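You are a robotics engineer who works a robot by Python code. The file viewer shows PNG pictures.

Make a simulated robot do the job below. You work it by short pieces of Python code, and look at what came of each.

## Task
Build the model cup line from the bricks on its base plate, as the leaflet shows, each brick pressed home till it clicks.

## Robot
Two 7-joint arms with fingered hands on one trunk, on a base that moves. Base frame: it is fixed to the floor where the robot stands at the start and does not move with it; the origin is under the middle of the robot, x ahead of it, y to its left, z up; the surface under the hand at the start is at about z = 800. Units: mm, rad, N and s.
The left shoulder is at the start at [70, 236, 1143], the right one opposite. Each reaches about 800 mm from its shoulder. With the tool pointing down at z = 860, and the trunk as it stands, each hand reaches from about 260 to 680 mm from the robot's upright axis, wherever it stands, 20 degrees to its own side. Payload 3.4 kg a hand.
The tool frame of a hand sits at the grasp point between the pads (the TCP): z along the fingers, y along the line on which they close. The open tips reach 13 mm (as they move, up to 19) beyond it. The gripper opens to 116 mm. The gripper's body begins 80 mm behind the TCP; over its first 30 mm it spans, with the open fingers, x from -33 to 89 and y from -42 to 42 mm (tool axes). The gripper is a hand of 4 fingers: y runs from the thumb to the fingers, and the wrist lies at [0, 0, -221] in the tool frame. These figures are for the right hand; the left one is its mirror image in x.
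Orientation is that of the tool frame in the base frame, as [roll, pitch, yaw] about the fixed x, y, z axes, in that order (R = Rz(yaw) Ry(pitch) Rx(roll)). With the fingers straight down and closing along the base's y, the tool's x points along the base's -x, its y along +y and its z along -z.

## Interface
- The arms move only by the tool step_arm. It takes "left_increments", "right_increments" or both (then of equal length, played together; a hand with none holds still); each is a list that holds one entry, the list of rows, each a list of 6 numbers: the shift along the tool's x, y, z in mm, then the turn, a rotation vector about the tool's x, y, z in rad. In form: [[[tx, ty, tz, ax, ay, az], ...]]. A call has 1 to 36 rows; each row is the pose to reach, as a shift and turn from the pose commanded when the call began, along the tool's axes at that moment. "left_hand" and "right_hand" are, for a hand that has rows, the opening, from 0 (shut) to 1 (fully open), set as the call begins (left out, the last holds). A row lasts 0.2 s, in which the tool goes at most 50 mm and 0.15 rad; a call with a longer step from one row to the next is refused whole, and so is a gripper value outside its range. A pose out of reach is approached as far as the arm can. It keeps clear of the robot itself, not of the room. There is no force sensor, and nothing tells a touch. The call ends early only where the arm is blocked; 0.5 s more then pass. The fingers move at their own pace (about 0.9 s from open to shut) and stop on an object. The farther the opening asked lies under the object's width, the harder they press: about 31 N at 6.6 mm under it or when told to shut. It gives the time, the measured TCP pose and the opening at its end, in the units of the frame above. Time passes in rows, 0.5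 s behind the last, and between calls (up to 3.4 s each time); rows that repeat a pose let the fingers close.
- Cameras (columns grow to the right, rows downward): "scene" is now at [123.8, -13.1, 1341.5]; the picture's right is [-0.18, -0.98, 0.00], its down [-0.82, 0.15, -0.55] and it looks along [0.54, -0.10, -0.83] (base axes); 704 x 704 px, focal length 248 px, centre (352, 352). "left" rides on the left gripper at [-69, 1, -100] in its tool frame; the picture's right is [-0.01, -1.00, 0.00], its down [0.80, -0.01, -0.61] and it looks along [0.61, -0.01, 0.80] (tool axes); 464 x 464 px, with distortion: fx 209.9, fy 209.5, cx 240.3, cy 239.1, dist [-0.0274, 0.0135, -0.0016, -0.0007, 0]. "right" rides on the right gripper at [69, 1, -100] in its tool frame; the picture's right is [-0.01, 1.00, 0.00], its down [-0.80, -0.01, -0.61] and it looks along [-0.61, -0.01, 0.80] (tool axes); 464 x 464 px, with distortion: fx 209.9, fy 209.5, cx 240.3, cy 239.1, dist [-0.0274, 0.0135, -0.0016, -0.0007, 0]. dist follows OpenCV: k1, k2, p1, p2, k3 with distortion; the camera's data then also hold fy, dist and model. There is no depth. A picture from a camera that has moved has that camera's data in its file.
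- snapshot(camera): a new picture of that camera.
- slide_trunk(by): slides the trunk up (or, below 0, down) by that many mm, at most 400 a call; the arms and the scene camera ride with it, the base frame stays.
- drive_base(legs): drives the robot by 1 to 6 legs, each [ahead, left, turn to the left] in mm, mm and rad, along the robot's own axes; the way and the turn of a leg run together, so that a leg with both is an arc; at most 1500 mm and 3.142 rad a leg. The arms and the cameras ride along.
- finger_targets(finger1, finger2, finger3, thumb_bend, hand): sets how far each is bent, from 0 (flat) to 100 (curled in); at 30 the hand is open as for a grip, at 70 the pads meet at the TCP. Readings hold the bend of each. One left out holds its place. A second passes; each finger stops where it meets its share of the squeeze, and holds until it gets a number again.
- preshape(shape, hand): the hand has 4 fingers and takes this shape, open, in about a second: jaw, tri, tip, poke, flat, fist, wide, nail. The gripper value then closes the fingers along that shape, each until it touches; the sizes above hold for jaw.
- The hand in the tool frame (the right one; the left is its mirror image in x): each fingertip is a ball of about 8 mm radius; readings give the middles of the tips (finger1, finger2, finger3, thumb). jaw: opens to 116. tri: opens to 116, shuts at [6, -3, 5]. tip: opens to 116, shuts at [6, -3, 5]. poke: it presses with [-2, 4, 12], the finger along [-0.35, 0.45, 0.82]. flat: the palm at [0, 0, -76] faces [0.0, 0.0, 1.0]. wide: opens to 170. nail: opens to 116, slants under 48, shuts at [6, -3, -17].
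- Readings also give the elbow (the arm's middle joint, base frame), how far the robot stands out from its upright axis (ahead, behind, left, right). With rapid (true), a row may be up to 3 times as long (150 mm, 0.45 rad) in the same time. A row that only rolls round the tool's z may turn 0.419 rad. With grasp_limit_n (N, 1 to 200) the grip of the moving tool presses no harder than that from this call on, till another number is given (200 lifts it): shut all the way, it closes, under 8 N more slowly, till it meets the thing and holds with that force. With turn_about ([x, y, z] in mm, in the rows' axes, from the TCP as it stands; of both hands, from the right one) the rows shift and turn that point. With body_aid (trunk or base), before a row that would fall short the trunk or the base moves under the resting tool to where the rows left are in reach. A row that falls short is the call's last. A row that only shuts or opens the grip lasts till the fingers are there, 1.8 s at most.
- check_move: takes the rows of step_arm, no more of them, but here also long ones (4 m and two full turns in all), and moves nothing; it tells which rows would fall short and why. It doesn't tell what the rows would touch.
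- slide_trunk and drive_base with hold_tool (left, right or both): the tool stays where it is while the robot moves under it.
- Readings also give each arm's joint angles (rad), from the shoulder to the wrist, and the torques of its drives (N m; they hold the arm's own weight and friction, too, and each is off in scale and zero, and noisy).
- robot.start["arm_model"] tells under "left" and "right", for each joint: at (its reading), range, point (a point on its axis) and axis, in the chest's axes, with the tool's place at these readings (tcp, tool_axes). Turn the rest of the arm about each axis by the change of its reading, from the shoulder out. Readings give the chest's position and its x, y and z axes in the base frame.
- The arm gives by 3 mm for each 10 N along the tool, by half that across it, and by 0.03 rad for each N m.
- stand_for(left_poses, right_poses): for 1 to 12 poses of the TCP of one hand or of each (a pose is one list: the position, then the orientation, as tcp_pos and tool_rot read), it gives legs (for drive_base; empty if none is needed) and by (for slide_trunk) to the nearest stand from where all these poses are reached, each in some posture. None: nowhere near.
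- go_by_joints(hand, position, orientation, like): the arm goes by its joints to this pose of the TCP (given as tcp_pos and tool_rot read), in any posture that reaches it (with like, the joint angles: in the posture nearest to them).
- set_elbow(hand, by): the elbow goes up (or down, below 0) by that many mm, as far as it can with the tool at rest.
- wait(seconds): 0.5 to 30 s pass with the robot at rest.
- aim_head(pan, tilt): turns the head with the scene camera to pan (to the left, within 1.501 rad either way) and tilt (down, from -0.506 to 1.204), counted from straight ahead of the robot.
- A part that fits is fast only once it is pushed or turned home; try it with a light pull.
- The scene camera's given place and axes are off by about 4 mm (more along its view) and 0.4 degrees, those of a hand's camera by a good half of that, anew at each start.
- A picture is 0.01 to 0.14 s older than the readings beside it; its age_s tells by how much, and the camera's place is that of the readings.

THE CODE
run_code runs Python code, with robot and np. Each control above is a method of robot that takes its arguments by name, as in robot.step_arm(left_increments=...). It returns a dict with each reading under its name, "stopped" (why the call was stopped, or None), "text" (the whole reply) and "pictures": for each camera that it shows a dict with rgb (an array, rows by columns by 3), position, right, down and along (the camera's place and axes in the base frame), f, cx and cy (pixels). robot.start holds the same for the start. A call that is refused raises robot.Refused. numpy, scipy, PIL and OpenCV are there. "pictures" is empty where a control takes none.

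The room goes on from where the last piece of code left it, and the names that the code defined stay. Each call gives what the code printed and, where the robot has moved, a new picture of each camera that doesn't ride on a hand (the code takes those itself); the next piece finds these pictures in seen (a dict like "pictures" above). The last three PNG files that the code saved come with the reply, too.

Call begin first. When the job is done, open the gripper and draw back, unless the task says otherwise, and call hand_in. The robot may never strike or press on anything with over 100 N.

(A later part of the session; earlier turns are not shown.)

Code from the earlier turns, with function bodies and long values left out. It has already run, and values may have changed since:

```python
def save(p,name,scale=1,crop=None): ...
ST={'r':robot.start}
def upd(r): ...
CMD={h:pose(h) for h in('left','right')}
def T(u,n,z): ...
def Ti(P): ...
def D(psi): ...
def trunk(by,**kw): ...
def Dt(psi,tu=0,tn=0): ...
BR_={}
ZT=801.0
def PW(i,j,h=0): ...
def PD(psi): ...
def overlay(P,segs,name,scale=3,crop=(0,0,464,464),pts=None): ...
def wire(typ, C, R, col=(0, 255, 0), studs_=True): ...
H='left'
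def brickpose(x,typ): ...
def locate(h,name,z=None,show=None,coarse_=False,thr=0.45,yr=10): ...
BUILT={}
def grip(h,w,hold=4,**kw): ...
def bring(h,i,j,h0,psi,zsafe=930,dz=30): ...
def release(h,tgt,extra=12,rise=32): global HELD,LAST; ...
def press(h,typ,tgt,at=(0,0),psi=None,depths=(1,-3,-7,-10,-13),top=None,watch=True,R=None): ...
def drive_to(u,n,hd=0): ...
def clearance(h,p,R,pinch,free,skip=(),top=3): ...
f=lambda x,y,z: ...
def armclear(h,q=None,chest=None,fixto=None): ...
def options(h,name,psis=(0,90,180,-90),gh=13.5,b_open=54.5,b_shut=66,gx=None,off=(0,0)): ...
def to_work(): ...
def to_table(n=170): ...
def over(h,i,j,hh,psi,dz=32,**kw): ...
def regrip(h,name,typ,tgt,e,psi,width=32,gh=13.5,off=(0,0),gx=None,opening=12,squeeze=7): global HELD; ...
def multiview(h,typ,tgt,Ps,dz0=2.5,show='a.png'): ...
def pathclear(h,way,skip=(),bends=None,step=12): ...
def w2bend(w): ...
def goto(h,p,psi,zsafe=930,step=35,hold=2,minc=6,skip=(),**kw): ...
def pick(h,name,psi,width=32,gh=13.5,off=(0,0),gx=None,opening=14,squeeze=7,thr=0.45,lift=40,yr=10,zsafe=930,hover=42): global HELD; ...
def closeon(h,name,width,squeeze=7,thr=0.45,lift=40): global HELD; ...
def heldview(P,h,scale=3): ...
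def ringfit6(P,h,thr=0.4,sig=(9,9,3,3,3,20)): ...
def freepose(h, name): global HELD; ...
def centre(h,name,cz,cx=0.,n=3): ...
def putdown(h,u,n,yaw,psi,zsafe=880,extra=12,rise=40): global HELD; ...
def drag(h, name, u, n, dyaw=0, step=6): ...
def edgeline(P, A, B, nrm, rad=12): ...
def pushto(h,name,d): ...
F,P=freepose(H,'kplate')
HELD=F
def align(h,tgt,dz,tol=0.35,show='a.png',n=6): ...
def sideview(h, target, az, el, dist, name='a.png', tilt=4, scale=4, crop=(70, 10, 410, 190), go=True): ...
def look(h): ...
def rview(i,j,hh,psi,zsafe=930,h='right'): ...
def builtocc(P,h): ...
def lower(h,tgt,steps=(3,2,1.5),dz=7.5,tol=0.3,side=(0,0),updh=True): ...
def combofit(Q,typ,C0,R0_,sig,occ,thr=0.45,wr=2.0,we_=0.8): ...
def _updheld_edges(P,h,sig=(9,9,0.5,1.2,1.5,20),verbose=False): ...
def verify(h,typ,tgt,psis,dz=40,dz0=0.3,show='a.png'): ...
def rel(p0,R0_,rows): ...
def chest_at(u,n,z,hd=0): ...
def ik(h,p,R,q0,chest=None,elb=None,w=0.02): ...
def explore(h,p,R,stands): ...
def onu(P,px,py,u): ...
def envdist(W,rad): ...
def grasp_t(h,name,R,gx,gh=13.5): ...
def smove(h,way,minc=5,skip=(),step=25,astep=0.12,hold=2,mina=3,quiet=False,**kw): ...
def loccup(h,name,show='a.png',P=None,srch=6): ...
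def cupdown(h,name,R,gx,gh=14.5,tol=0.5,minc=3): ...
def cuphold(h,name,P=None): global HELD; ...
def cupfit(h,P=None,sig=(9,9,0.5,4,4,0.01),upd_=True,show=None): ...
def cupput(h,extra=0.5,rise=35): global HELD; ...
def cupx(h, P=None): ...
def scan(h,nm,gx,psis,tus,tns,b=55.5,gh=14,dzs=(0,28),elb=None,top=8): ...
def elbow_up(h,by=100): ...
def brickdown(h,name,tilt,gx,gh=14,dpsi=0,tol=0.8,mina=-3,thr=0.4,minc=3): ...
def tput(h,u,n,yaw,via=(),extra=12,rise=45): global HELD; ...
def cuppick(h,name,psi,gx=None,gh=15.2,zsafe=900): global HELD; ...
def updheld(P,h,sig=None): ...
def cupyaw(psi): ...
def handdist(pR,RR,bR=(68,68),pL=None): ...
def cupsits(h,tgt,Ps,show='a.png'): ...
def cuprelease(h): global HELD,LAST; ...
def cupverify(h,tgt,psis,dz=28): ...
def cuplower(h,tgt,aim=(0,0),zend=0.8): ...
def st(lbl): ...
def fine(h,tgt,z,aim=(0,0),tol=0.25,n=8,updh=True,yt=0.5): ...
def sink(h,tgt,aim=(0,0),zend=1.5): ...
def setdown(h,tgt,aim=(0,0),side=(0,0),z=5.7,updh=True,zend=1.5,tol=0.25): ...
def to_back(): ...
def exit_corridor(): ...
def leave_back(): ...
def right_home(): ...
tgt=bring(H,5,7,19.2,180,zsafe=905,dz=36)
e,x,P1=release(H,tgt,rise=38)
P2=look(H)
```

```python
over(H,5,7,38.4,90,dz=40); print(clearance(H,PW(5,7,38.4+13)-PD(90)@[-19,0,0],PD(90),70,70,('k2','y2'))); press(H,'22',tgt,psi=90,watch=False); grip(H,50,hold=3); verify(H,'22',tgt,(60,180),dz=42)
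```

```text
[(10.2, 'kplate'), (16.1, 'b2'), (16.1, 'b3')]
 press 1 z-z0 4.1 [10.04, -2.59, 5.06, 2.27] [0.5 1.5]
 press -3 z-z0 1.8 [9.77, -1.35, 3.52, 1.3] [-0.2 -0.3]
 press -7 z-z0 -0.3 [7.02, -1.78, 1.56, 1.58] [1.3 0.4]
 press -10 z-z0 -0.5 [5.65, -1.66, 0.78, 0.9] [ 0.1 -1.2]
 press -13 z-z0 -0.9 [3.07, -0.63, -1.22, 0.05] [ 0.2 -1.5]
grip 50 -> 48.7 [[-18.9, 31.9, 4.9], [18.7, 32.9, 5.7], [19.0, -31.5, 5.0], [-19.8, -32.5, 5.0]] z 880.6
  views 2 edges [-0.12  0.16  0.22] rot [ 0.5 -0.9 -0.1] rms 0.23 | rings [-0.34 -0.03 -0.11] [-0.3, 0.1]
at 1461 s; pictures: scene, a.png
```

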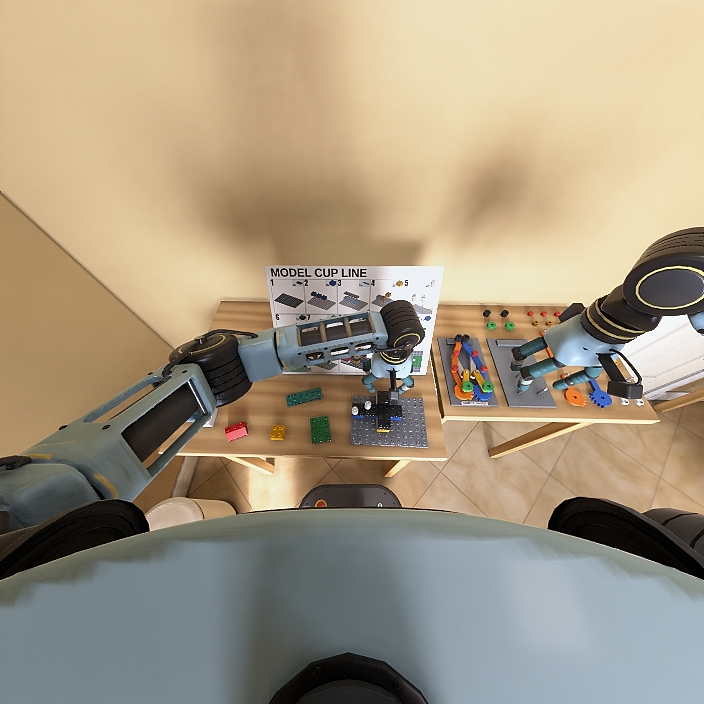

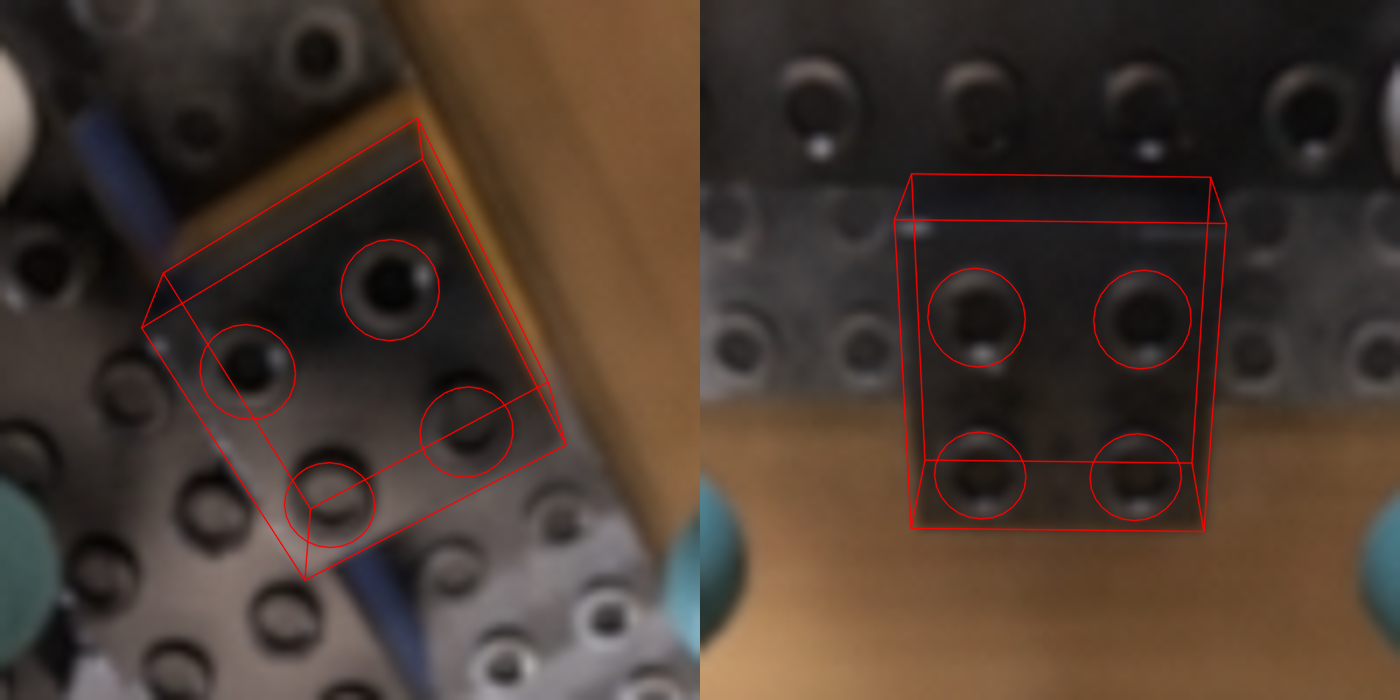

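```python
BUILT['k2']=('22',5,7,19.2,0); BR_['y4'][1][3]-=90
goto('left',T(-60,370,915),90,zsafe=915,quiet=True,hold=0)
options(H,'y4')
pick(H,'y4',0,zsafe=900)
goto('left',T(-80,350,915),90,zsafe=905,quiet=True,hold=1); updheld(look(H),H); print(HELD['c'])
tgt=bring(H,5,7,38.4,180,zsafe=915,dz=25)
e=setdown(H,tgt); print(HELD['c'])
e,x,P1=release(H,tgt,rise=38); over(H,5,7,57.6,50,dz=40,hold=3); P2=look(H); multiview(H,'22',tgt,[P1,P2])
```

```text
0 -2 [(30.1, 'red'), (39.4, 'green'), (64.6, 'teal')] [(33.5, 'red')]
90 88 [(30.2, 'green'), (30.3, 'teal'), (72.9, 'red')] [(33.1, 'green')]
180 178 [(28.4, 'teal'), (30.1, 'red'), (33.2, 'green')] [(24.1, 'teal')]
-90 -92 [(30.3, 'teal'), (38.2, 'red'), (67.4, 'green')] [(31.8, 'red')]
left at [314.3  58.7 864.5] err [ 0.1 -0.3  3. ] rot err [-0.002 -0.     0.003] w 45.5
y4 [-159.182  295.322  824.7     -2.314] rings 4 rms 0.18
y4 [-158.395  293.486  824.7     -2.009] rings 4 rms 0.16
  off [ 0.376  0.685 -0.8  ] 0.43
y4 None rings 0 rms 0
  off [ 1.573 -2.803 -0.6  ] -0.14
y4 [-159.09   294.252  824.7     -2.235] rings 4 rms 0.29
  off [-0.432  2.375  1.7  ] -0.37
y4 [-159.483  294.687  824.7     -2.061] rings 4 rms 0.2
  off [-1.265  0.625 -0.8  ] 0.38
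grip 34 -> 33.7 [[-19.4, 24.5, 5.7], [19.0, 24.9, 3.8], [19.4, -24.3, 5.4], [-19.1, -25.0, 5.8]] z 818.8
grip 25 -> 25.3 [[-19.3, 22.3, 5.2], [19.1, 15.7, 3.0], [19.4, -13.9, 3.7], [-18.9, -22.2, 5.1]] z 818.9
y4 [-159.163  294.62   824.7     -2.364] rings 4 rms 0.24
in hand [-20.166   0.531  17.76 ]
lifted [-20.353   0.549  18.043]
[-20.264   0.665  18.265]
(5, 7, 38.4, 180) clearance [(8.0, 'k2'), (9.5, 'c2'), (19.6, 'kplate')]
left at [ 337.4 -237.7  891.2] err [ 0.8 -1.3  2.1] rot err [ 0.002 -0.002 -0.001] w 25.4
  held [-19.94   0.7   18.34] x [-0.1 -0.5 -0.5 -2.5 -0.3 -0.4 -0.3] rms 0.36 4
  plate [122.8 328.1 807.6] -3.3 studs 40 / 83 rms 0.24
  brick-target [-0.28  1.05 26.52] rot [ 2.3  0.1 -0.5] lag z 2.1
  held [-19.86   0.69  18.35] x [ 0.1 -0.6 -0.5 -2.7 -0.3  0.  -0.4] rms 0.36 4
  brick-target [-0.31  1.14 26.49] rot [ 2.5  0.2 -0.5] lag z 2.1
  held [-19.92   0.5   18.71] x [ 0.3 -0.5 -0.8 -2.8 -0.1  0.  -0.4] rms 0.37 4
  brick-target [-0.02 -0.1   9.81] rot [2.5 0.1 0. ] lag z 2.4
  held [-19.84   0.7   18.6 ] x [-0.2 -0.7 -0.7 -3.  -0.2  0.1 -0.4] rms 0.36 4
  brick-target [ 0.15 -0.05  9.32] rot [2.7 0.1 0.2] lag z 1.3
  held [-19.79   0.55  18.14] x [ 0.2 -0.7 -0.3 -3.5 -0.2  0.  -0.4] rms 0.3 4
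  brick-target [-0.04 -1.09  9.14] rot [3.2 0.  0.2] lag z 0.0
  held [-19.8    0.57  18.11] x [ 0.  -0.7 -0.2 -3.5 -0.1  0.  -0.4] rms 0.28 4
  brick-target [-0.02 -1.1   9.16] rot [3.3 0.  0.2] lag z 0.0
  held [-19.67   0.59  18.56] x [ 0.  -0.9 -0.7 -3.5 -0.4 -0.1 -0.3] rms 0.35 4
  brick-target [ 0.6  -0.21  6.46] rot [3.2 0.3 0.1] lag z 1.5
  held [-19.57   0.78  18.58] x [-0.1 -0.8 -0.7 -3.7  0.1  0.1 -0.3] rms 0.32 4
  brick-target [ 0.75 -0.16  5.82] rot [ 3.4 -0.2  0.3] lag z 2.0
  held [-19.64   0.73  18.56] x [ 0.  -0.7 -0.7 -3.5 -0.7 -0.2 -0.3] rms 0.35 4
  brick-target [-0.35 -0.28  6.18] rot [3.2 0.6 0. ] lag z 3.1
  held [-19.64   0.58  18.45] x [ 0.3 -0.7 -0.6 -3.5 -0.5  0.2 -0.4] rms 0.37 4
  brick-target [-0.47 -0.29  6.3 ] rot [3.2 0.4 0.2] lag z 3.1
  held [-19.51   0.71  18.77] x [-0.  -0.9 -0.9 -3.6  0.  -0.2 -0.3] rms 0.37 4
  brick-target [0.62 0.66 5.89] rot [ 3.4 -0.1  0.1] lag z 2.1
  held [-19.53   0.54  18.85] x [ 0.2 -0.7 -1.  -3.7  0.  -0.  -0.3] rms 0.36 4
  brick-target [0.42 0.63 5.76] rot [ 3.4 -0.2  0. ] lag z 2.1
  held [-19.65   0.51  18.33] x [ 0.  -0.7 -0.5 -3.8 -0.2  0.1 -0.4] rms 0.37 4
  brick-target [-0.3  -0.2   6.26] rot [3.6 0.1 0.1] lag z 2.3
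  brick-target [-0.29 -0.19  6.26] rot [3.6 0.1 0.1] lag z 2.3
  brick-target [-0.29 -0.15  5.25] rot [3.6 0.1 0.1] lag z 2.6
  brick-target [-0.38 -0.09  3.91] rot [3.6 0.1 0.2] lag z 2.7
  brick-target [-0.53  0.03  3.25] rot [3.5 0.1 0.2] lag z 3.4
  brick-target [-0.43  0.09  2.26] rot [3.5 0.1 0.2] lag z 3.3
  brick-target [-0.05  0.17  1.22] rot [3.5 0.2 0.2] lag z 2.2
[-19.649   0.509  18.331]
grip 44 -> 43.8 [[-18.6, 29.8, 5.5], [18.9, 30.4, 4.9], [19.1, -30.2, 4.5], [-17.9, -29.7, 4.5]] z 865.0
  sits [-0.48  0.88  1.39] rot [ 0.5 -0.1 -0.1] rms 0.32 57 ring heights [2.3, 1.4, 2.3, 1.8] studs 41
  views 2 edges [0.01 0.08 3.6 ] rot [-0.5 -1.5 -0.3] rms 0.46 | rings [-0.2  -0.44  3.37] [3.9, 3.8, 2.9, 3.0]
at 1519 s; pictures: scene, b.png, a.png
```

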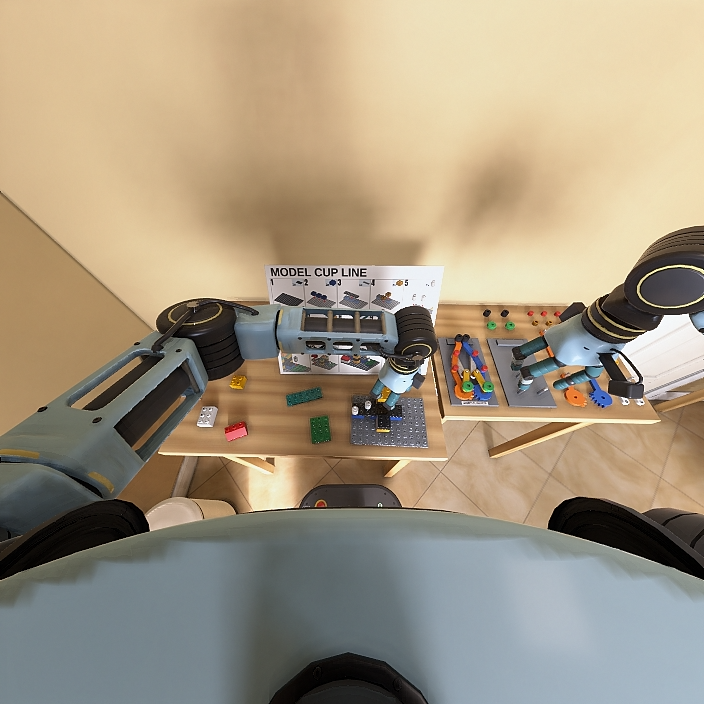

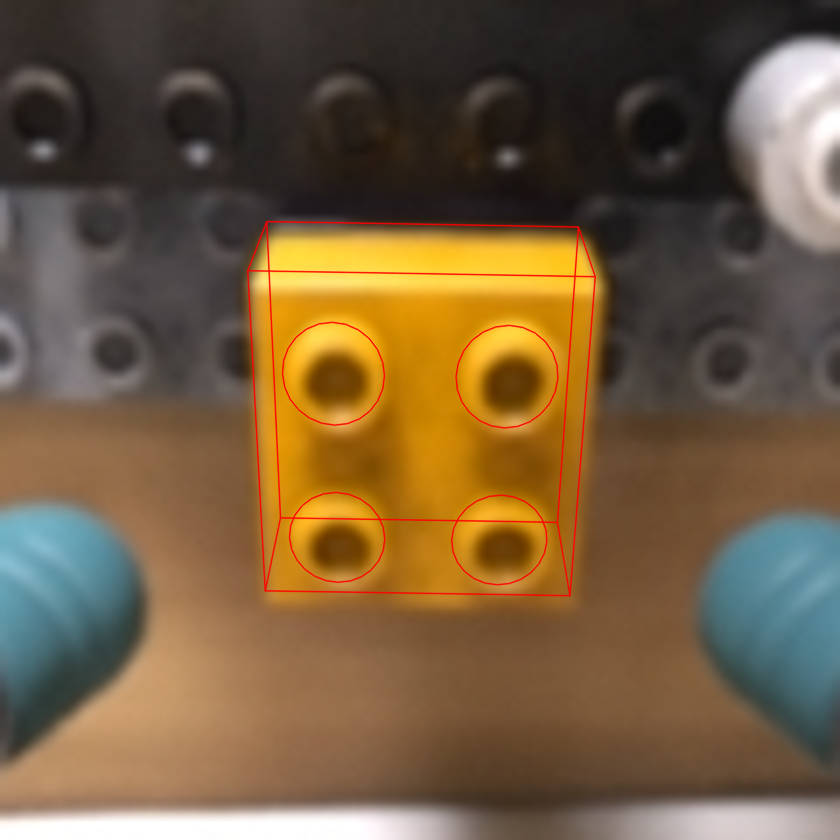

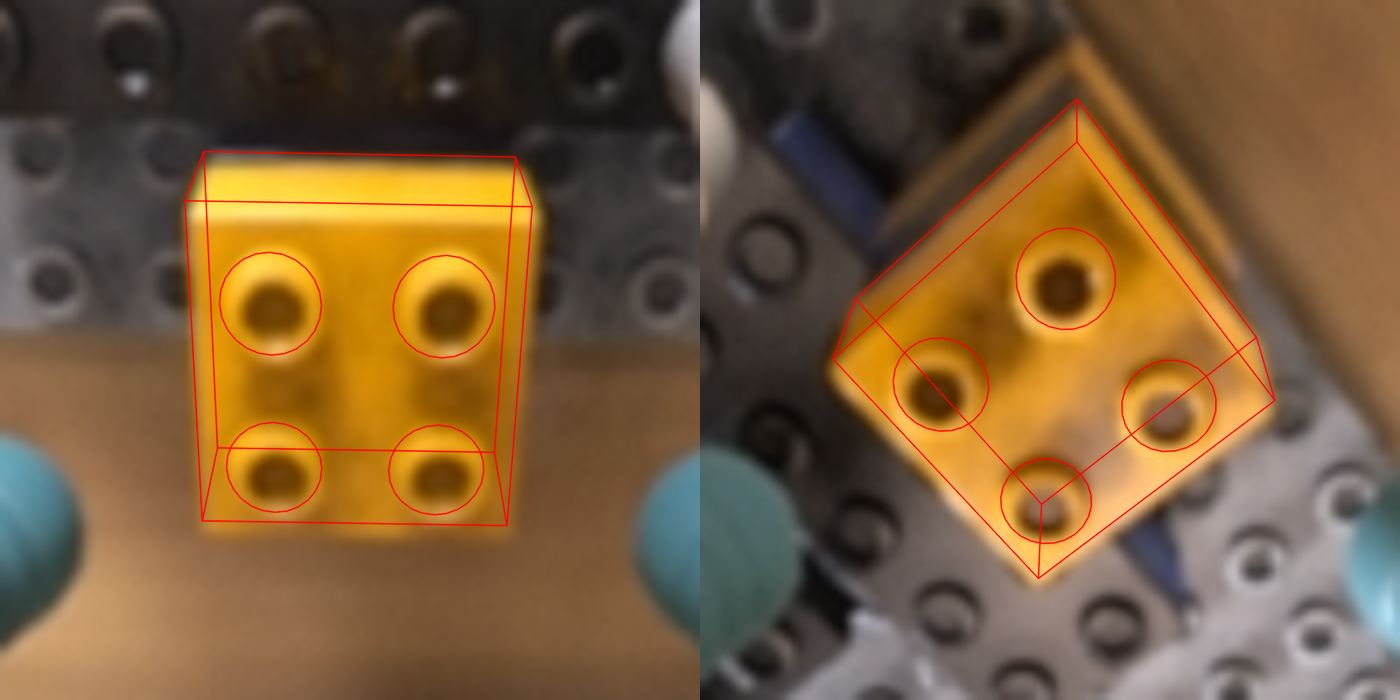

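```python
print(tgt); over(H,5,7,57.6,-60,dz=40,hold=3); P3=look(H); over(H,5,7,57.6,110,dz=40,hold=3); P4=look(H)
multiview(H,'22',tgt,[P3,P4],show='b.png'); multiview(H,'22',tgt,[P1,P2,P3,P4],show=None)
```

```text
(5, 7, 38.4, 180)
  views 2 edges [-0.21  0.24  2.68] rot [ 0.2  0.8 -0.3] rms 0.27 | rings [ 0.05 -0.24  2.48] [2.5, 2.3, 2.5, 2.5]
  views 4 edges [-0.05  0.21  3.05] rot [-0.  -0.6 -0.5] rms 0.43 | rings [-0.05 -0.32  2.83] [3.1, 2.9, 2.6, 2.7]
at 1529 s; pictures: scene, b.png
```

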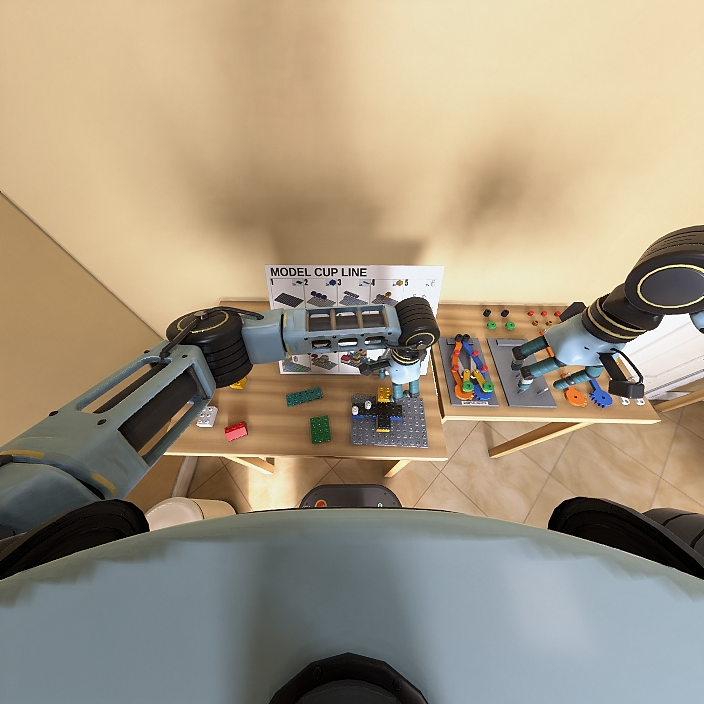

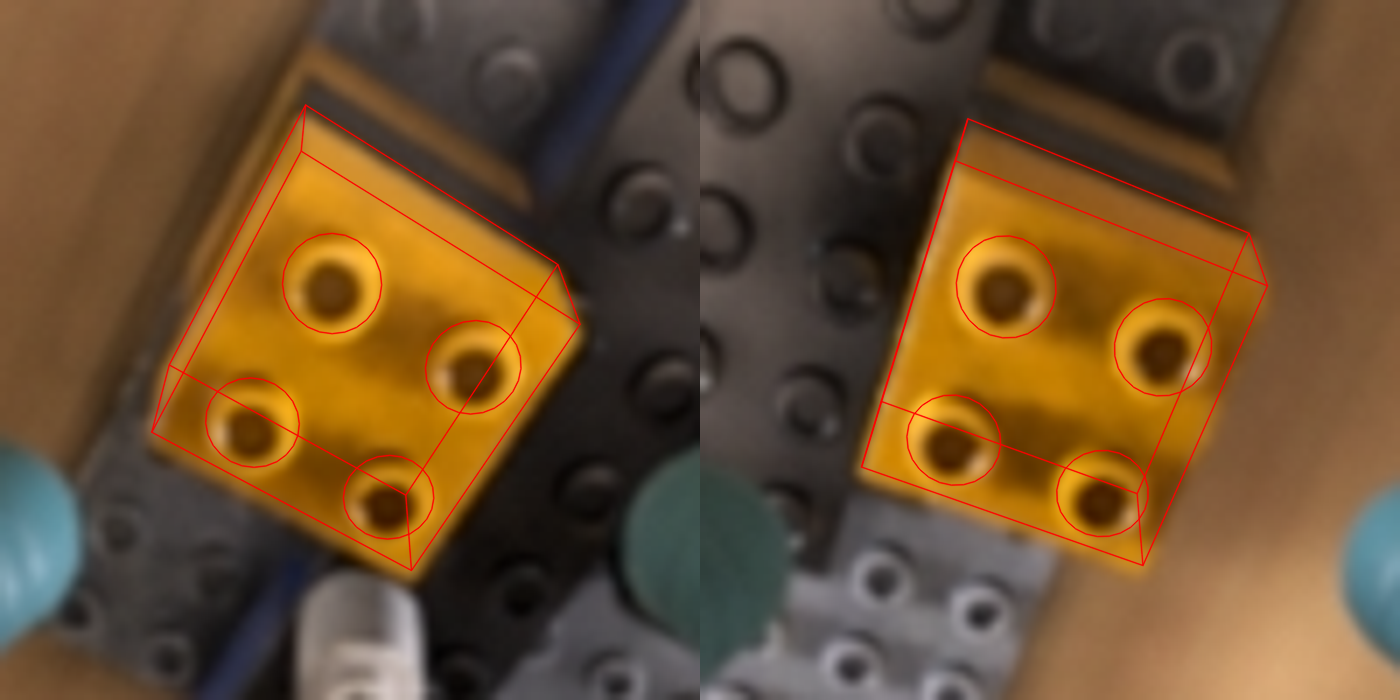

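```python
over(H,5,7,57.6,90,dz=40); press(H,'22',tgt,psi=90,watch=False); grip(H,50,hold=3); e,rv=verify(H,'22',tgt,(110,-60),dz=42,show='c.png')
assert abs(e[2])<1.0
BUILT['y4']=('22',5,7,38.4,0)
goto('left',T(-120,380,925),0,zsafe=925,quiet=True,hold=0)
options(H,'y3')
pick(H,'y3',0,zsafe=900)
```

```text
press 1 z-z0 2.9 [10.83, -2.89, 5.76, 2.49] [ 1.5 -0.1]
 press -3 z-z0 1.5 [9.19, -1.37, 3.81, 1.51] [ 0.9 -0.2]
 press -7 z-z0 0.3 [7.07, -1.21, 1.51, 1.07] [ 1.7 -0.8]
 press -10 z-z0 -0.9 [6.24, -1.53, 1.18, 0.68] [ 1.  -0.1]
 press -13 z-z0 -1.3 [4.02, -1.06, -0.34, 0.6] [ 0.9 -0.5]
grip 50 -> 49.2 [[-19.2, 33.5, 4.9], [19.7, 32.9, 4.7], [19.3, -33.4, 4.9], [-17.6, -32.1, 4.8]] z 900.1
  views 2 edges [-0.32  0.35 -0.12] rot [-0.5  2.2 -0.5] rms 0.33 | rings [ 0.41  0.24 -0.42] [-0.6, -0.4, -0.5, -0.2]
0 -8 [(31.6, 'white'), (42.5, 'orange'), (61.3, 'red')] [(31.7, 'white')]
90 82 [(39.9, 'white'), (55.1, 'leaflet'), (58.2, 'red')] [(42.7, 'white')]
180 172 [(49.4, 'leaflet'), (58.2, 'orange'), (69.4, 'white')] [(55.7, 'leaflet')]
-90 -98 [(31.4, 'white'), (43.9, 'orange'), (73.8, 'red')] [(39.2, 'white')]
left at [489.6 140.5 864.7] err [-0.7  1.2  3.2] rot err [0.001 0.001 0.002] w 46.0
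y3 [-293.879  433.663  824.7     -6.531] rings 4 rms 0.16
y3 [-292.874  434.166  824.7     -6.854] rings 4 rms 0.09
  off [-1.194 -0.664 -0.2  ] -0.4
y3 [-293.089  435.277  824.7     -6.701] rings 4 rms 0.12
  off [-0.215  0.171 -0.4  ] 0.32
grip 34 -> 34.0 [[-18.9, 26.2, 4.8], [19.3, 24.9, 5.2], [18.5, -25.4, 4.4], [-18.4, -25.4, 5.2]] z 819.1
grip 25 -> 25.5 [[-18.8, 22.2, 5.5], [18.5, 16.0, 3.6], [19.5, -16.3, 3.1], [-17.9, -21.7, 5.5]] z 819.5
y3 [-292.911  435.294  824.7     -6.968] rings 4 rms 0.17
  held [-18.69   0.4   18.56] x [-0.1 -0.5 -0.1 -1.   0.2 -0.1 -0.3] rms 0.26 4
in hand [-18.69    0.398  18.563]
lifted [-18.798   0.707  18.595]
at 1564 s; pictures: scene, c.png, a.png, b.png
```

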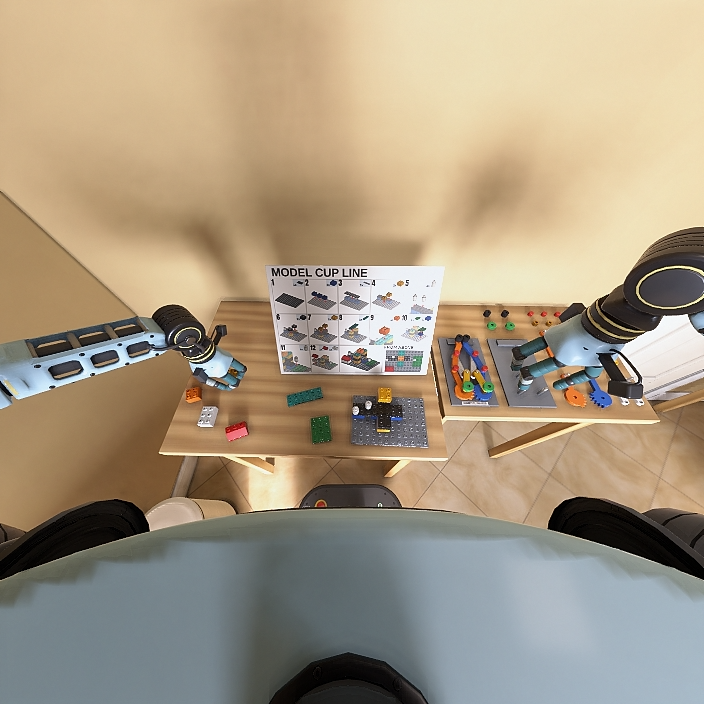

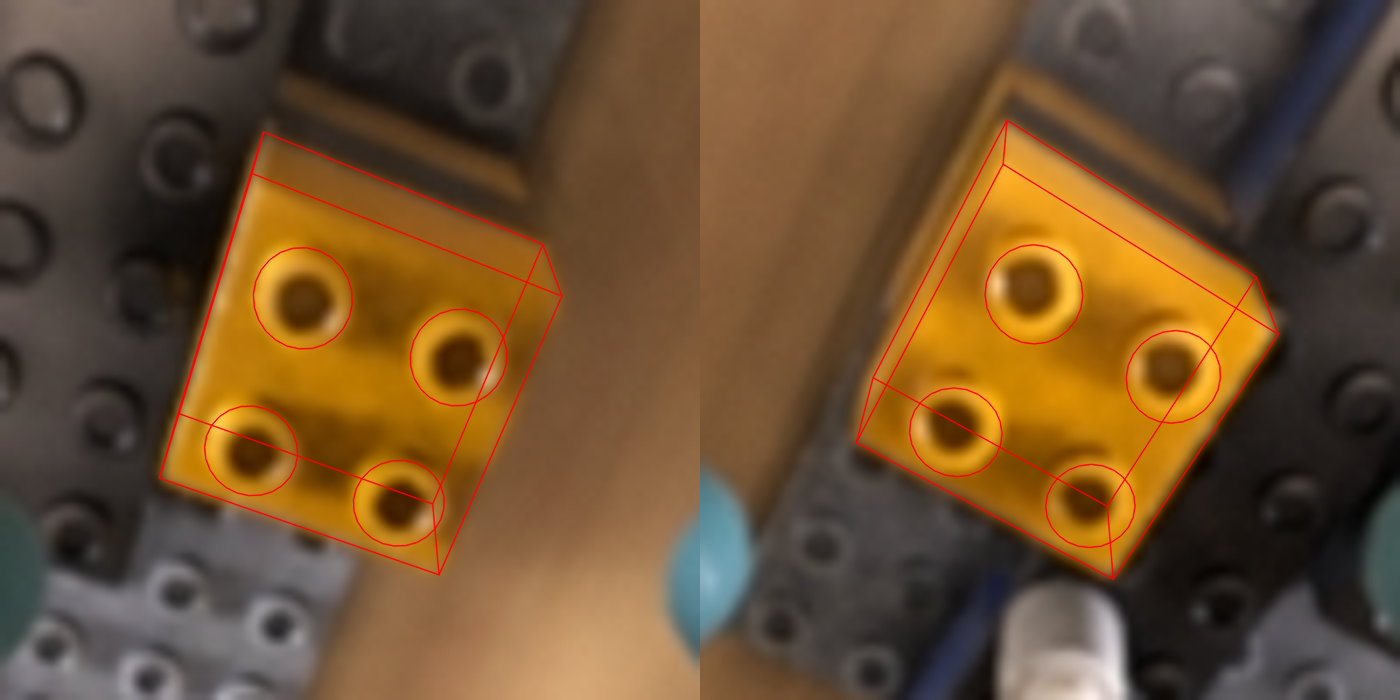

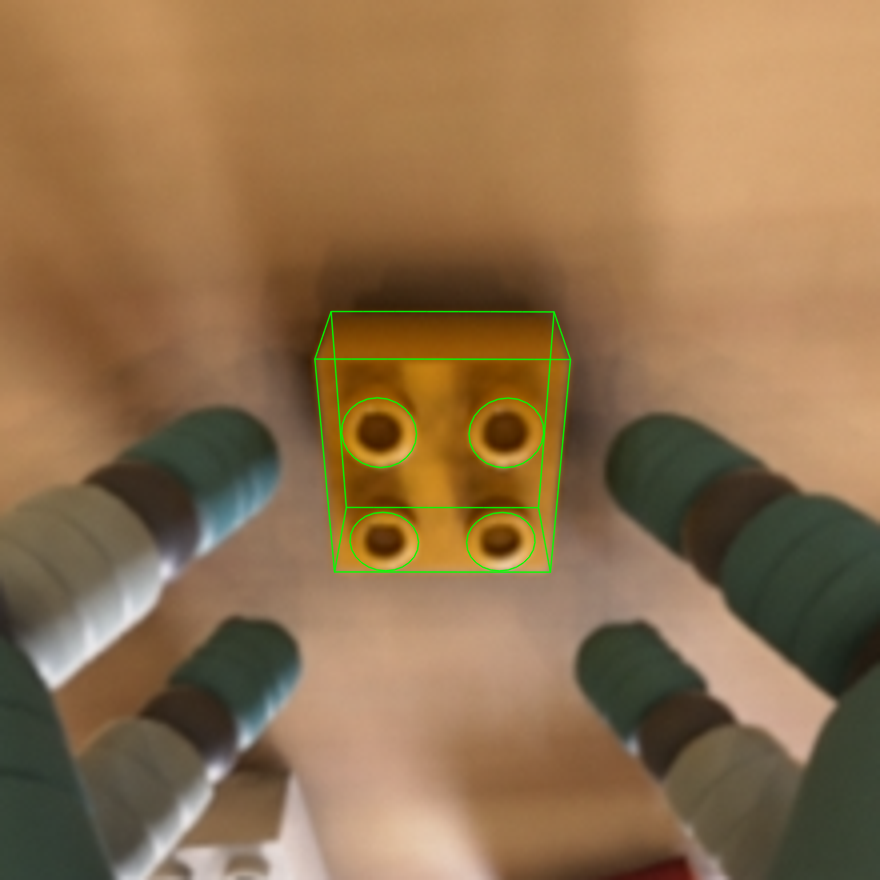

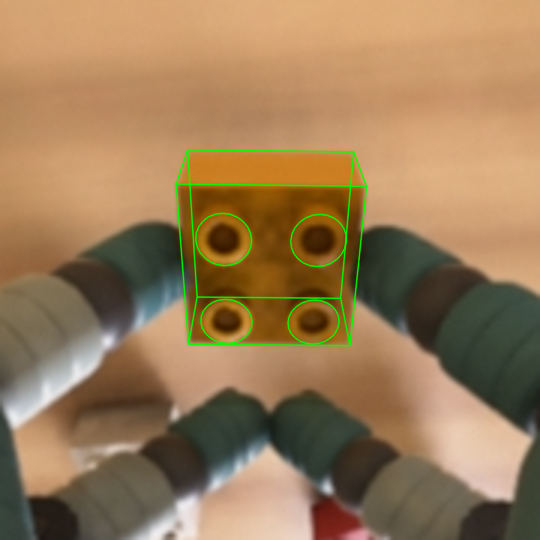

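```python
goto('left',T(-150,360,915),0,zsafe=905,quiet=True,hold=1)
tgt=bring(H,5,3,38.4,0,zsafe=915,dz=25)
e=setdown(H,tgt); print(HELD['c'])
e,x,P1=release(H,tgt,rise=38); over(H,5,3,57.6,-70,dz=40,hold=3); P2=look(H); over(H,5,3,57.6,100,dz=40,hold=3); P3=look(H); multiview(H,'22',tgt,[P1,P2,P3])
```

```text
(5, 3, 38.4, 0) clearance [(6.9, 'k1'), (18.9, 'kplate'), (22.7, 'y1')]
left at [ 241.8 -198.   892.1] err [-0.5  0.2  2.7] rot err [0.001 0.002 0.002] w 25.9
  held [-18.85   0.3   18.68] x [ 0.3 -0.1 -0.2 -1.4 -0.1 -0.3 -0.2] rms 0.33 4
  plate [121.5 326.8 807.8] -3.35 studs 48 / 58 rms 0.26
  brick-target [ 0.75  1.09 27.07] rot [-1.1 -0.3 -0.1] lag z 2.7
  brick-target [ 0.78  1.08 27.08] rot [-1.2 -0.4 -0.1] lag z 2.7
  held [-19.33   0.4   18.76] x [-0.1  0.2 -0.3 -0.6 -0.1 -0.1 -0.6] rms 0.37 4
  brick-target [ 0.77  0.33 10.  ] rot [-0.4 -0.3 -0.1] lag z 2.9
  brick-target [0.55 0.01 9.11] rot [-0.6  0.1 -0.3] lag z 2.7
  brick-target [0.55 0.   9.11] rot [-0.6  0.1 -0.3] lag z 2.7
  brick-target [-0.24  0.13  6.82] rot [-0.5 -0.3 -0.3] lag z 2.0
  brick-target [-0.32  0.14  6.33] rot [-0.5  0.3 -0.1] lag z 2.3
  brick-target [-0.43 -0.19  5.78] rot [-0.7 -0.  -0.2] lag z 2.9
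  brick-target [-0.3   0.03  5.79] rot [-0.6  0.2 -0.1] lag z 2.9
  brick-target [-0.3   0.03  5.79] rot [-0.6  0.2 -0.1] lag z 2.9
  brick-target [0.69 0.04 4.44] rot [-0.6  0.2 -0.1] lag z 2.7
  brick-target [-0.14  0.12  3.37] rot [-0.6  0.2 -0.1] lag z 3.2
  brick-target [-0.78  0.11  3.01] rot [-0.5  0.1 -0.1] lag z 3.5
  brick-target [-0.06  0.06  1.91] rot [-0.5  0.2 -0.1] lag z 3.4
[-19.284   0.351  18.713]
grip 44 -> 43.4 [[-18.4, 29.8, 5.2], [18.6, 28.6, 5.2], [18.9, -28.3, 5.6], [-17.7, -29.9, 5.1]] z 866.2
  sits [-0.17 -0.55  1.51] rot [-0.3 -0.8  0.3] rms 0.27 58 ring heights [3.0, 3.0, 2.7, 2.5] studs 57
  views 3 edges [-0.22 -0.01  3.15] rot [-0.6 -0.3 -0.1] rms 0.37 | rings [-0.3  -0.1   2.72] [2.6, 2.7, 2.6, 2.9]
at 1600 s; pictures: scene, b.png
```

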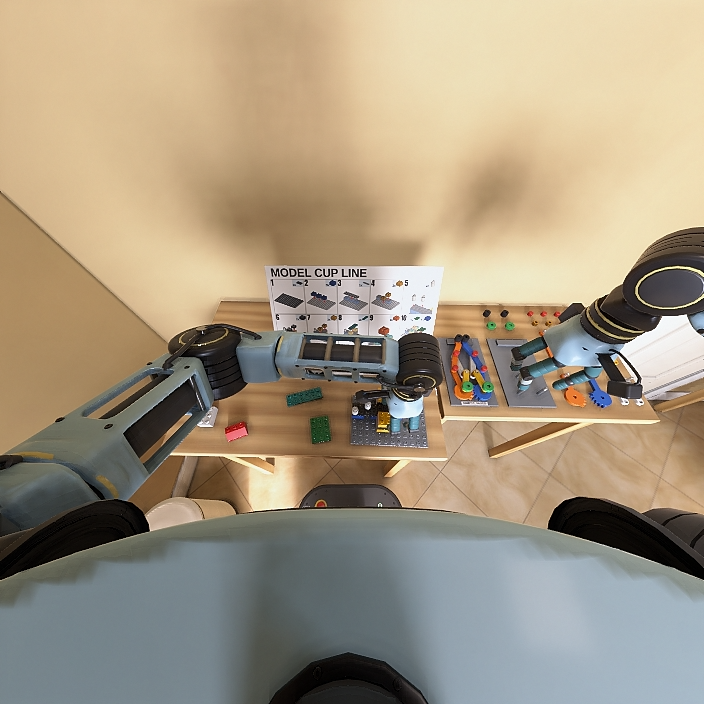

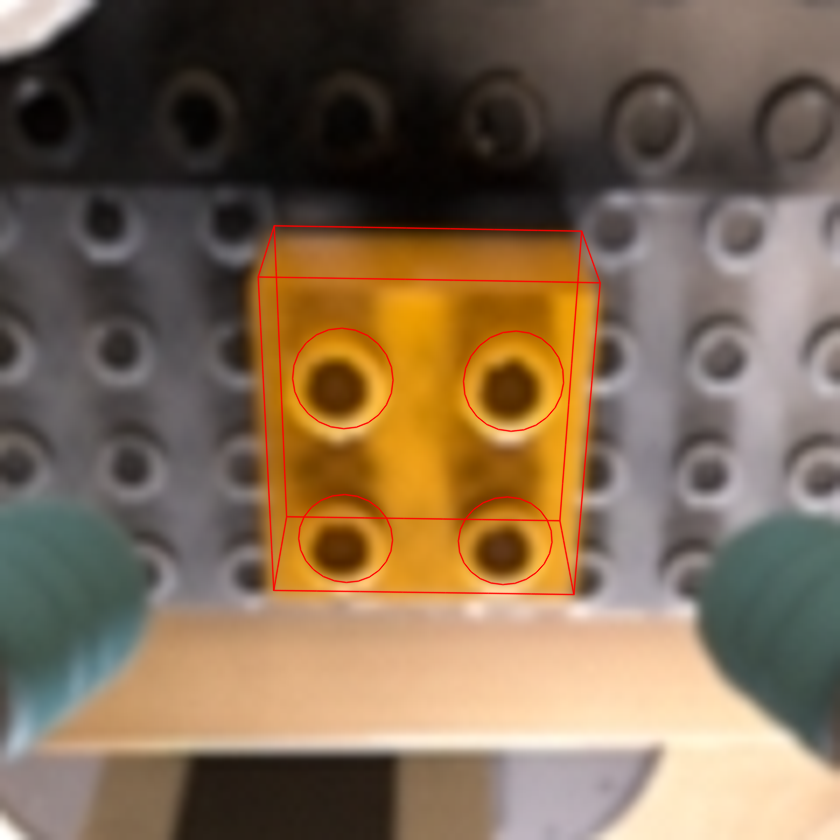

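```python
over(H,5,3,57.6,90,dz=40); press(H,'22',tgt,psi=90,watch=False); grip(H,50,hold=3); e,rv=verify(H,'22',tgt,(100,-60),dz=42,show='c.png')
assert abs(e[2])<1.0
BUILT['y3']=('22',5,3,38.4,0)
print(F)
```

```text
press 1 z-z0 3.3 [9.43, -3.43, 5.88, 3.89] [-0.7  0.4]
 press -3 z-z0 2.1 [8.13, -2.08, 4.1, 1.77] [ 0.1 -1. ]
 press -7 z-z0 1.1 [7.9, -1.14, 2.73, 0.61] [-0.3 -0.7]
 press -10 z-z0 -0.6 [6.47, -0.98, 1.11, 0.71] [ 0.8 -0.2]
 press -13 z-z0 -2.1 [4.86, -0.81, -0.07, 0.24] [ 0.3 -1.8]
grip 50 -> 49.5 [[-19.0, 33.1, 5.4], [19.5, 33.3, 4.8], [18.8, -32.2, 5.0], [-19.7, -33.4, 4.9]] z 900.9
  views 2 edges [-0.18  0.47 -0.01] rot [ 0.4  0.1 -0.2] rms 0.29 | rings [-0.18  0.14 -0.33] [-0.3, -0.5, -0.2, -0.3]
{'name': 'kplate', 'typ': '82', 'c': array([-38.234,  -0.082,   7.487]), 'R': array([[-1.   , -0.016, -0.021],
       [-0.015,  0.999, -0.036],
       [ 0.021, -0.036, -0.999]]), 'Rp': array([[-1.   , -0.018, -0.004],
       [-0.018,  1.   , -0.004],
       [ 0.004, -0.004, -1.   ]]), 'zp': np.float64(7.855126990557649), 'hand': 'left', 'width': 32}
at 1620 s; pictures: scene, c.png
```

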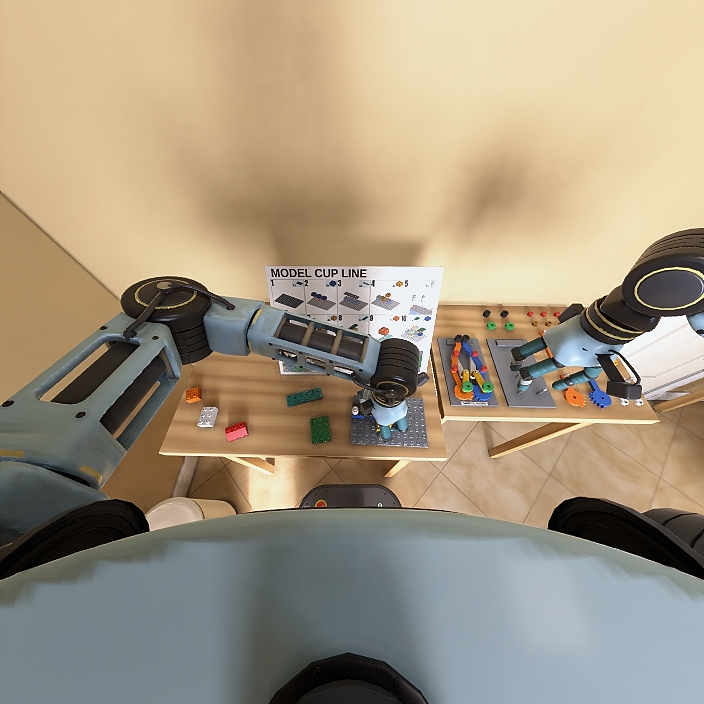

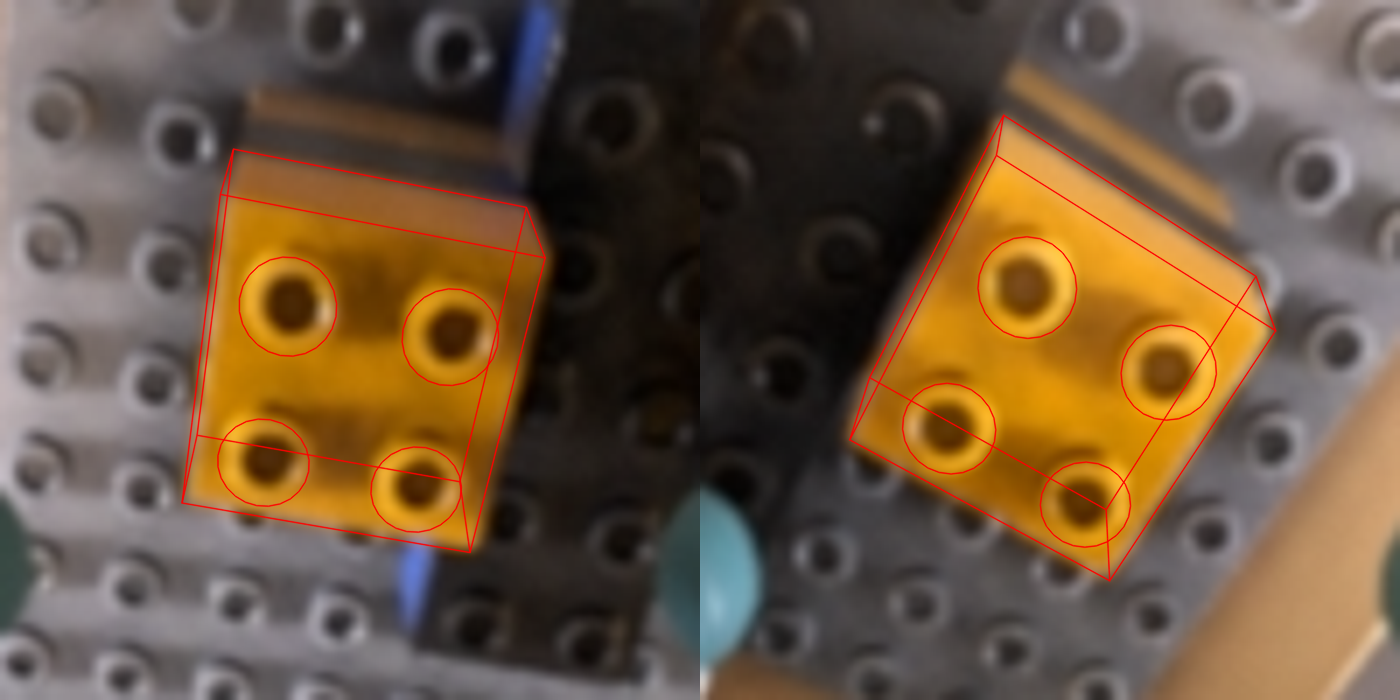

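```python
goto('left',T(-100,380,925),0,zsafe=925,quiet=True,hold=0)
goto('left',T(-110,370,875),0,zsafe=900,quiet=True,hold=2,grip=0.5)
P=locate(H,'teal',show='a.png',coarse_=True,thr=0.35); 
r=upd(robot.preshape(shape='tri',hand='left')); print(r['left_fingertips'],r['left_gripper_width'])
for w in (45,32,20): grip(H,w)
save(look(H),'b.png',2)
r=upd(robot.preshape(shape='jaw',hand='left')); grip(H,46)
```

```text
teal [-104.623  392.582  811.9     14.221] rings 12 rms 0.59
[[-18.7, 65.2, 5.8], [19.5, 64.4, 4.6], [19.0, -64.8, 5.0], [-19.3, -65.2, 4.9]] 115.1
grip 45 -> 45.2 [[-20.0, 30.8, 5.4], [19.1, 30.9, 5.1], [18.8, -29.9, 3.7], [-18.8, -31.4, 5.0]] z 877.9
grip 32 -> 31.2 [[-19.7, 22.6, 5.1], [18.9, 24.0, 5.5], [18.6, -23.9, 4.9], [-19.5, -23.6, 5.6]] z 877.9
grip 20 -> 19.9 [[-18.6, 17.9, 5.2], [19.4, 17.2, 3.6], [19.0, -18.0, 5.6], [-19.4, -17.9, 4.3]] z 877.9
grip 46 -> 45.1 [[-19.0, 30.8, 4.9], [18.9, 30.9, 5.1], [20.1, -30.9, 5.3], [-19.8, -30.8, 4.9]] z 877.9
at 1633 s; pictures: scene, a.png, b.png
```

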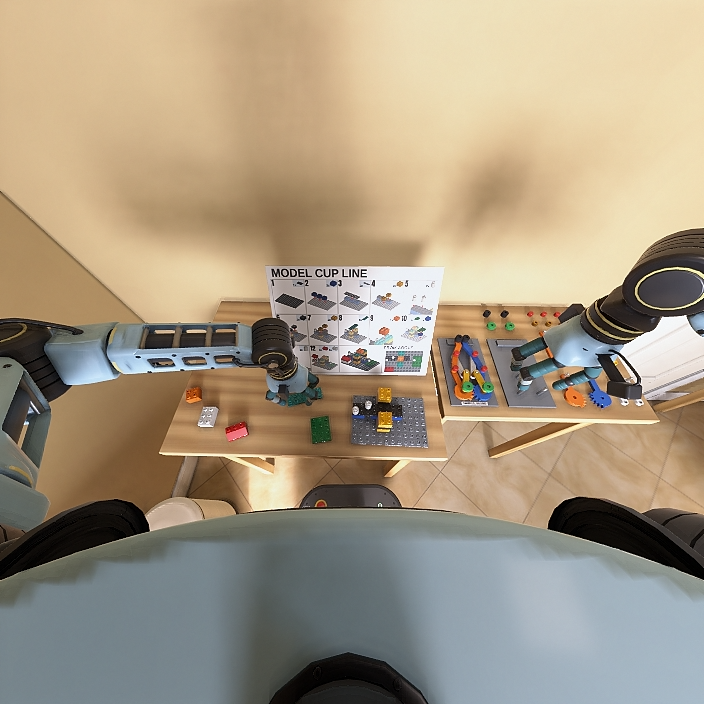

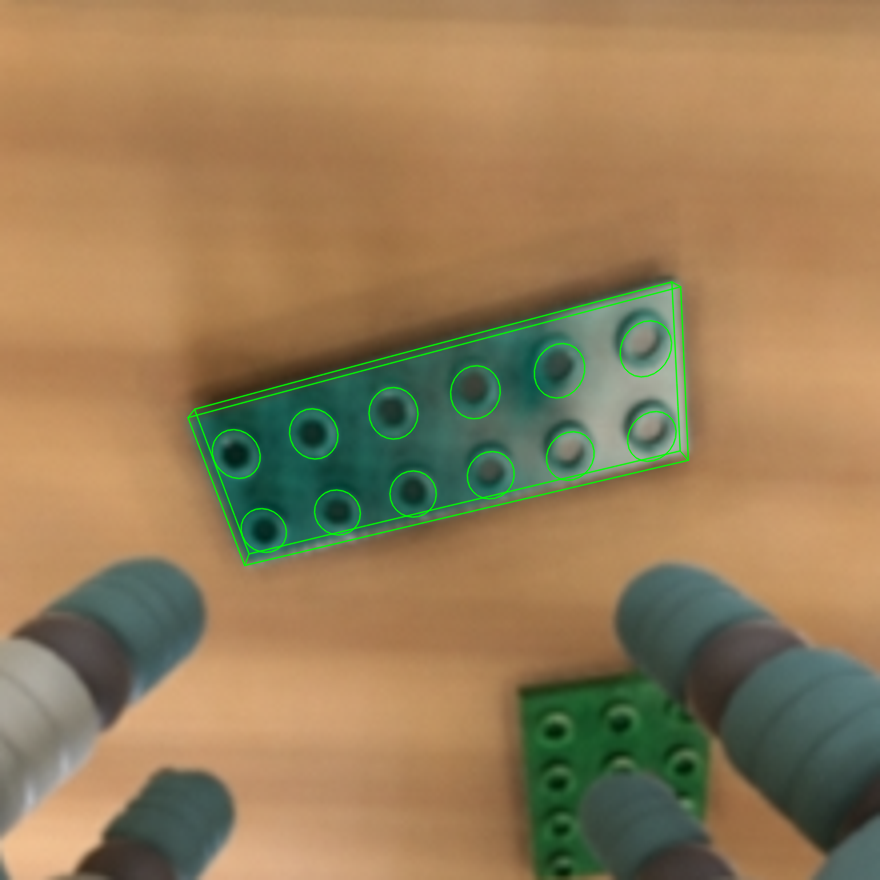

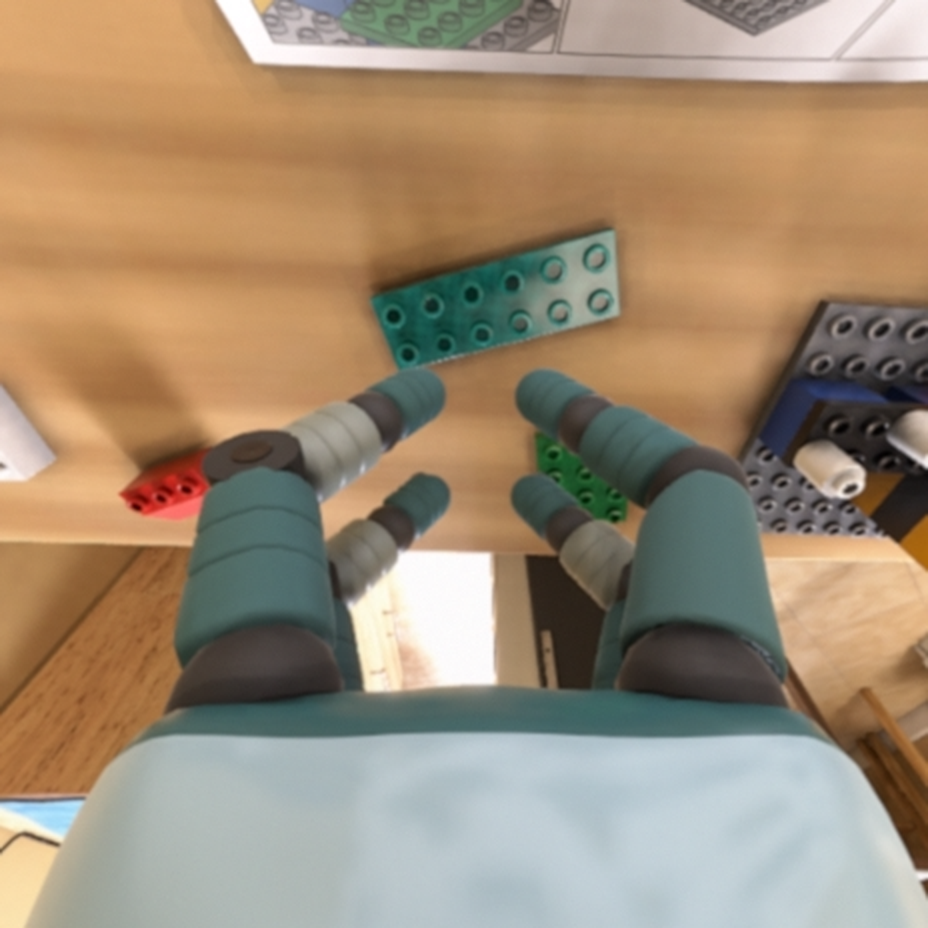

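```python
x=BR_['teal'][1]; ps=x[3]-90; p=T(x[0],x[1],ZT+13.6); print(clearance(H,p,D(ps),54,54,('teal',)))
goto(H,p+[0,0,22],ps,zsafe=870,hold=3,grip=44/116,skip=('teal',))
F,P=centre(H,'teal',30); F,P=centre(H,'teal',18,n=2); F,P=centre(H,'teal',13.8,n=4)
grip(H,31,grasp_limit_n=2,hold=6); F,P=freepose(H,'teal'); C,Rb=brickpose(BR_['teal'][1],'62'); overlay(P,wire('62',C,Rb),'a.png',2.5,(0,0,464,350))
```

```text
[(21.3, 'green'), (26.9, 'leaflet'), (77.9, 'c1')]
left at [404.7 -33.7 838.9] err [-0.2 -0.2  2.3] rot err [0.008 0.001 0.   ] w 43.3
teal [-103.641  394.007  811.9     15.151] rings 12 rms 0.18
   in tool [-1.074  1.494 38.544] yaw 179.2 (12, 0.21844953831969557) cmd z 836.6 read 838.9
teal [-104.488  394.671  811.9     15.285] rings 12 rms 0.13
   in tool [ 0.834  0.412 29.789] yaw 179.7 (12, 0.23273782976616342) cmd z 828.1 read 831.2
teal [-104.471  394.727  811.9     15.12 ] rings 12 rms 0.11
   in tool [ 0.315  0.438 29.897] yaw -179.8 (12, 0.24718630079046475) cmd z 828.3 read 831.2
teal [-104.47   394.726  811.9     15.124] rings 12 rms 0.11
   in tool [ 0.301  0.444 29.872] yaw -179.8 (12, 0.2555603365661223) cmd z 828.3 read 831.2
teal [-104.694  394.329  811.9     15.1  ] rings 12 rms 0.19
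   in tool [-0.466 -0.177 18.541] yaw -179.9 (12, 0.25255271944478375) cmd z 816.4 read 819.9
teal [-102.905  394.585  811.9     15.007] rings 12 rms 0.12
   in tool [ 0.113  0.045 18.103] yaw 179.6 (12, 0.1963418294868288) cmd z 815.9 read 818.8
teal [-104.668  394.035  811.9     15.207] rings 12 rms 0.18
   in tool [-0.34   0.17  13.488] yaw -179.9 (12, 0.19524158351494802) cmd z 811.6 read 814.1
grip 31 -> 30.6 [[-19.1, 24.1, 5.0], [19.4, 22.7, 5.0], [18.8, -23.8, 4.9], [-18.7, -22.4, 5.1]] z 814.1
teal [-104.745  394.263  811.9     15.013] rings 12 rms 0.2
   in tool [-0.262  0.306 13.751] yaw -179.7 (12, 0.2374216581821691) cmd z 811.6 read 814.1
at 1643 s; pictures: scene, a.png
```

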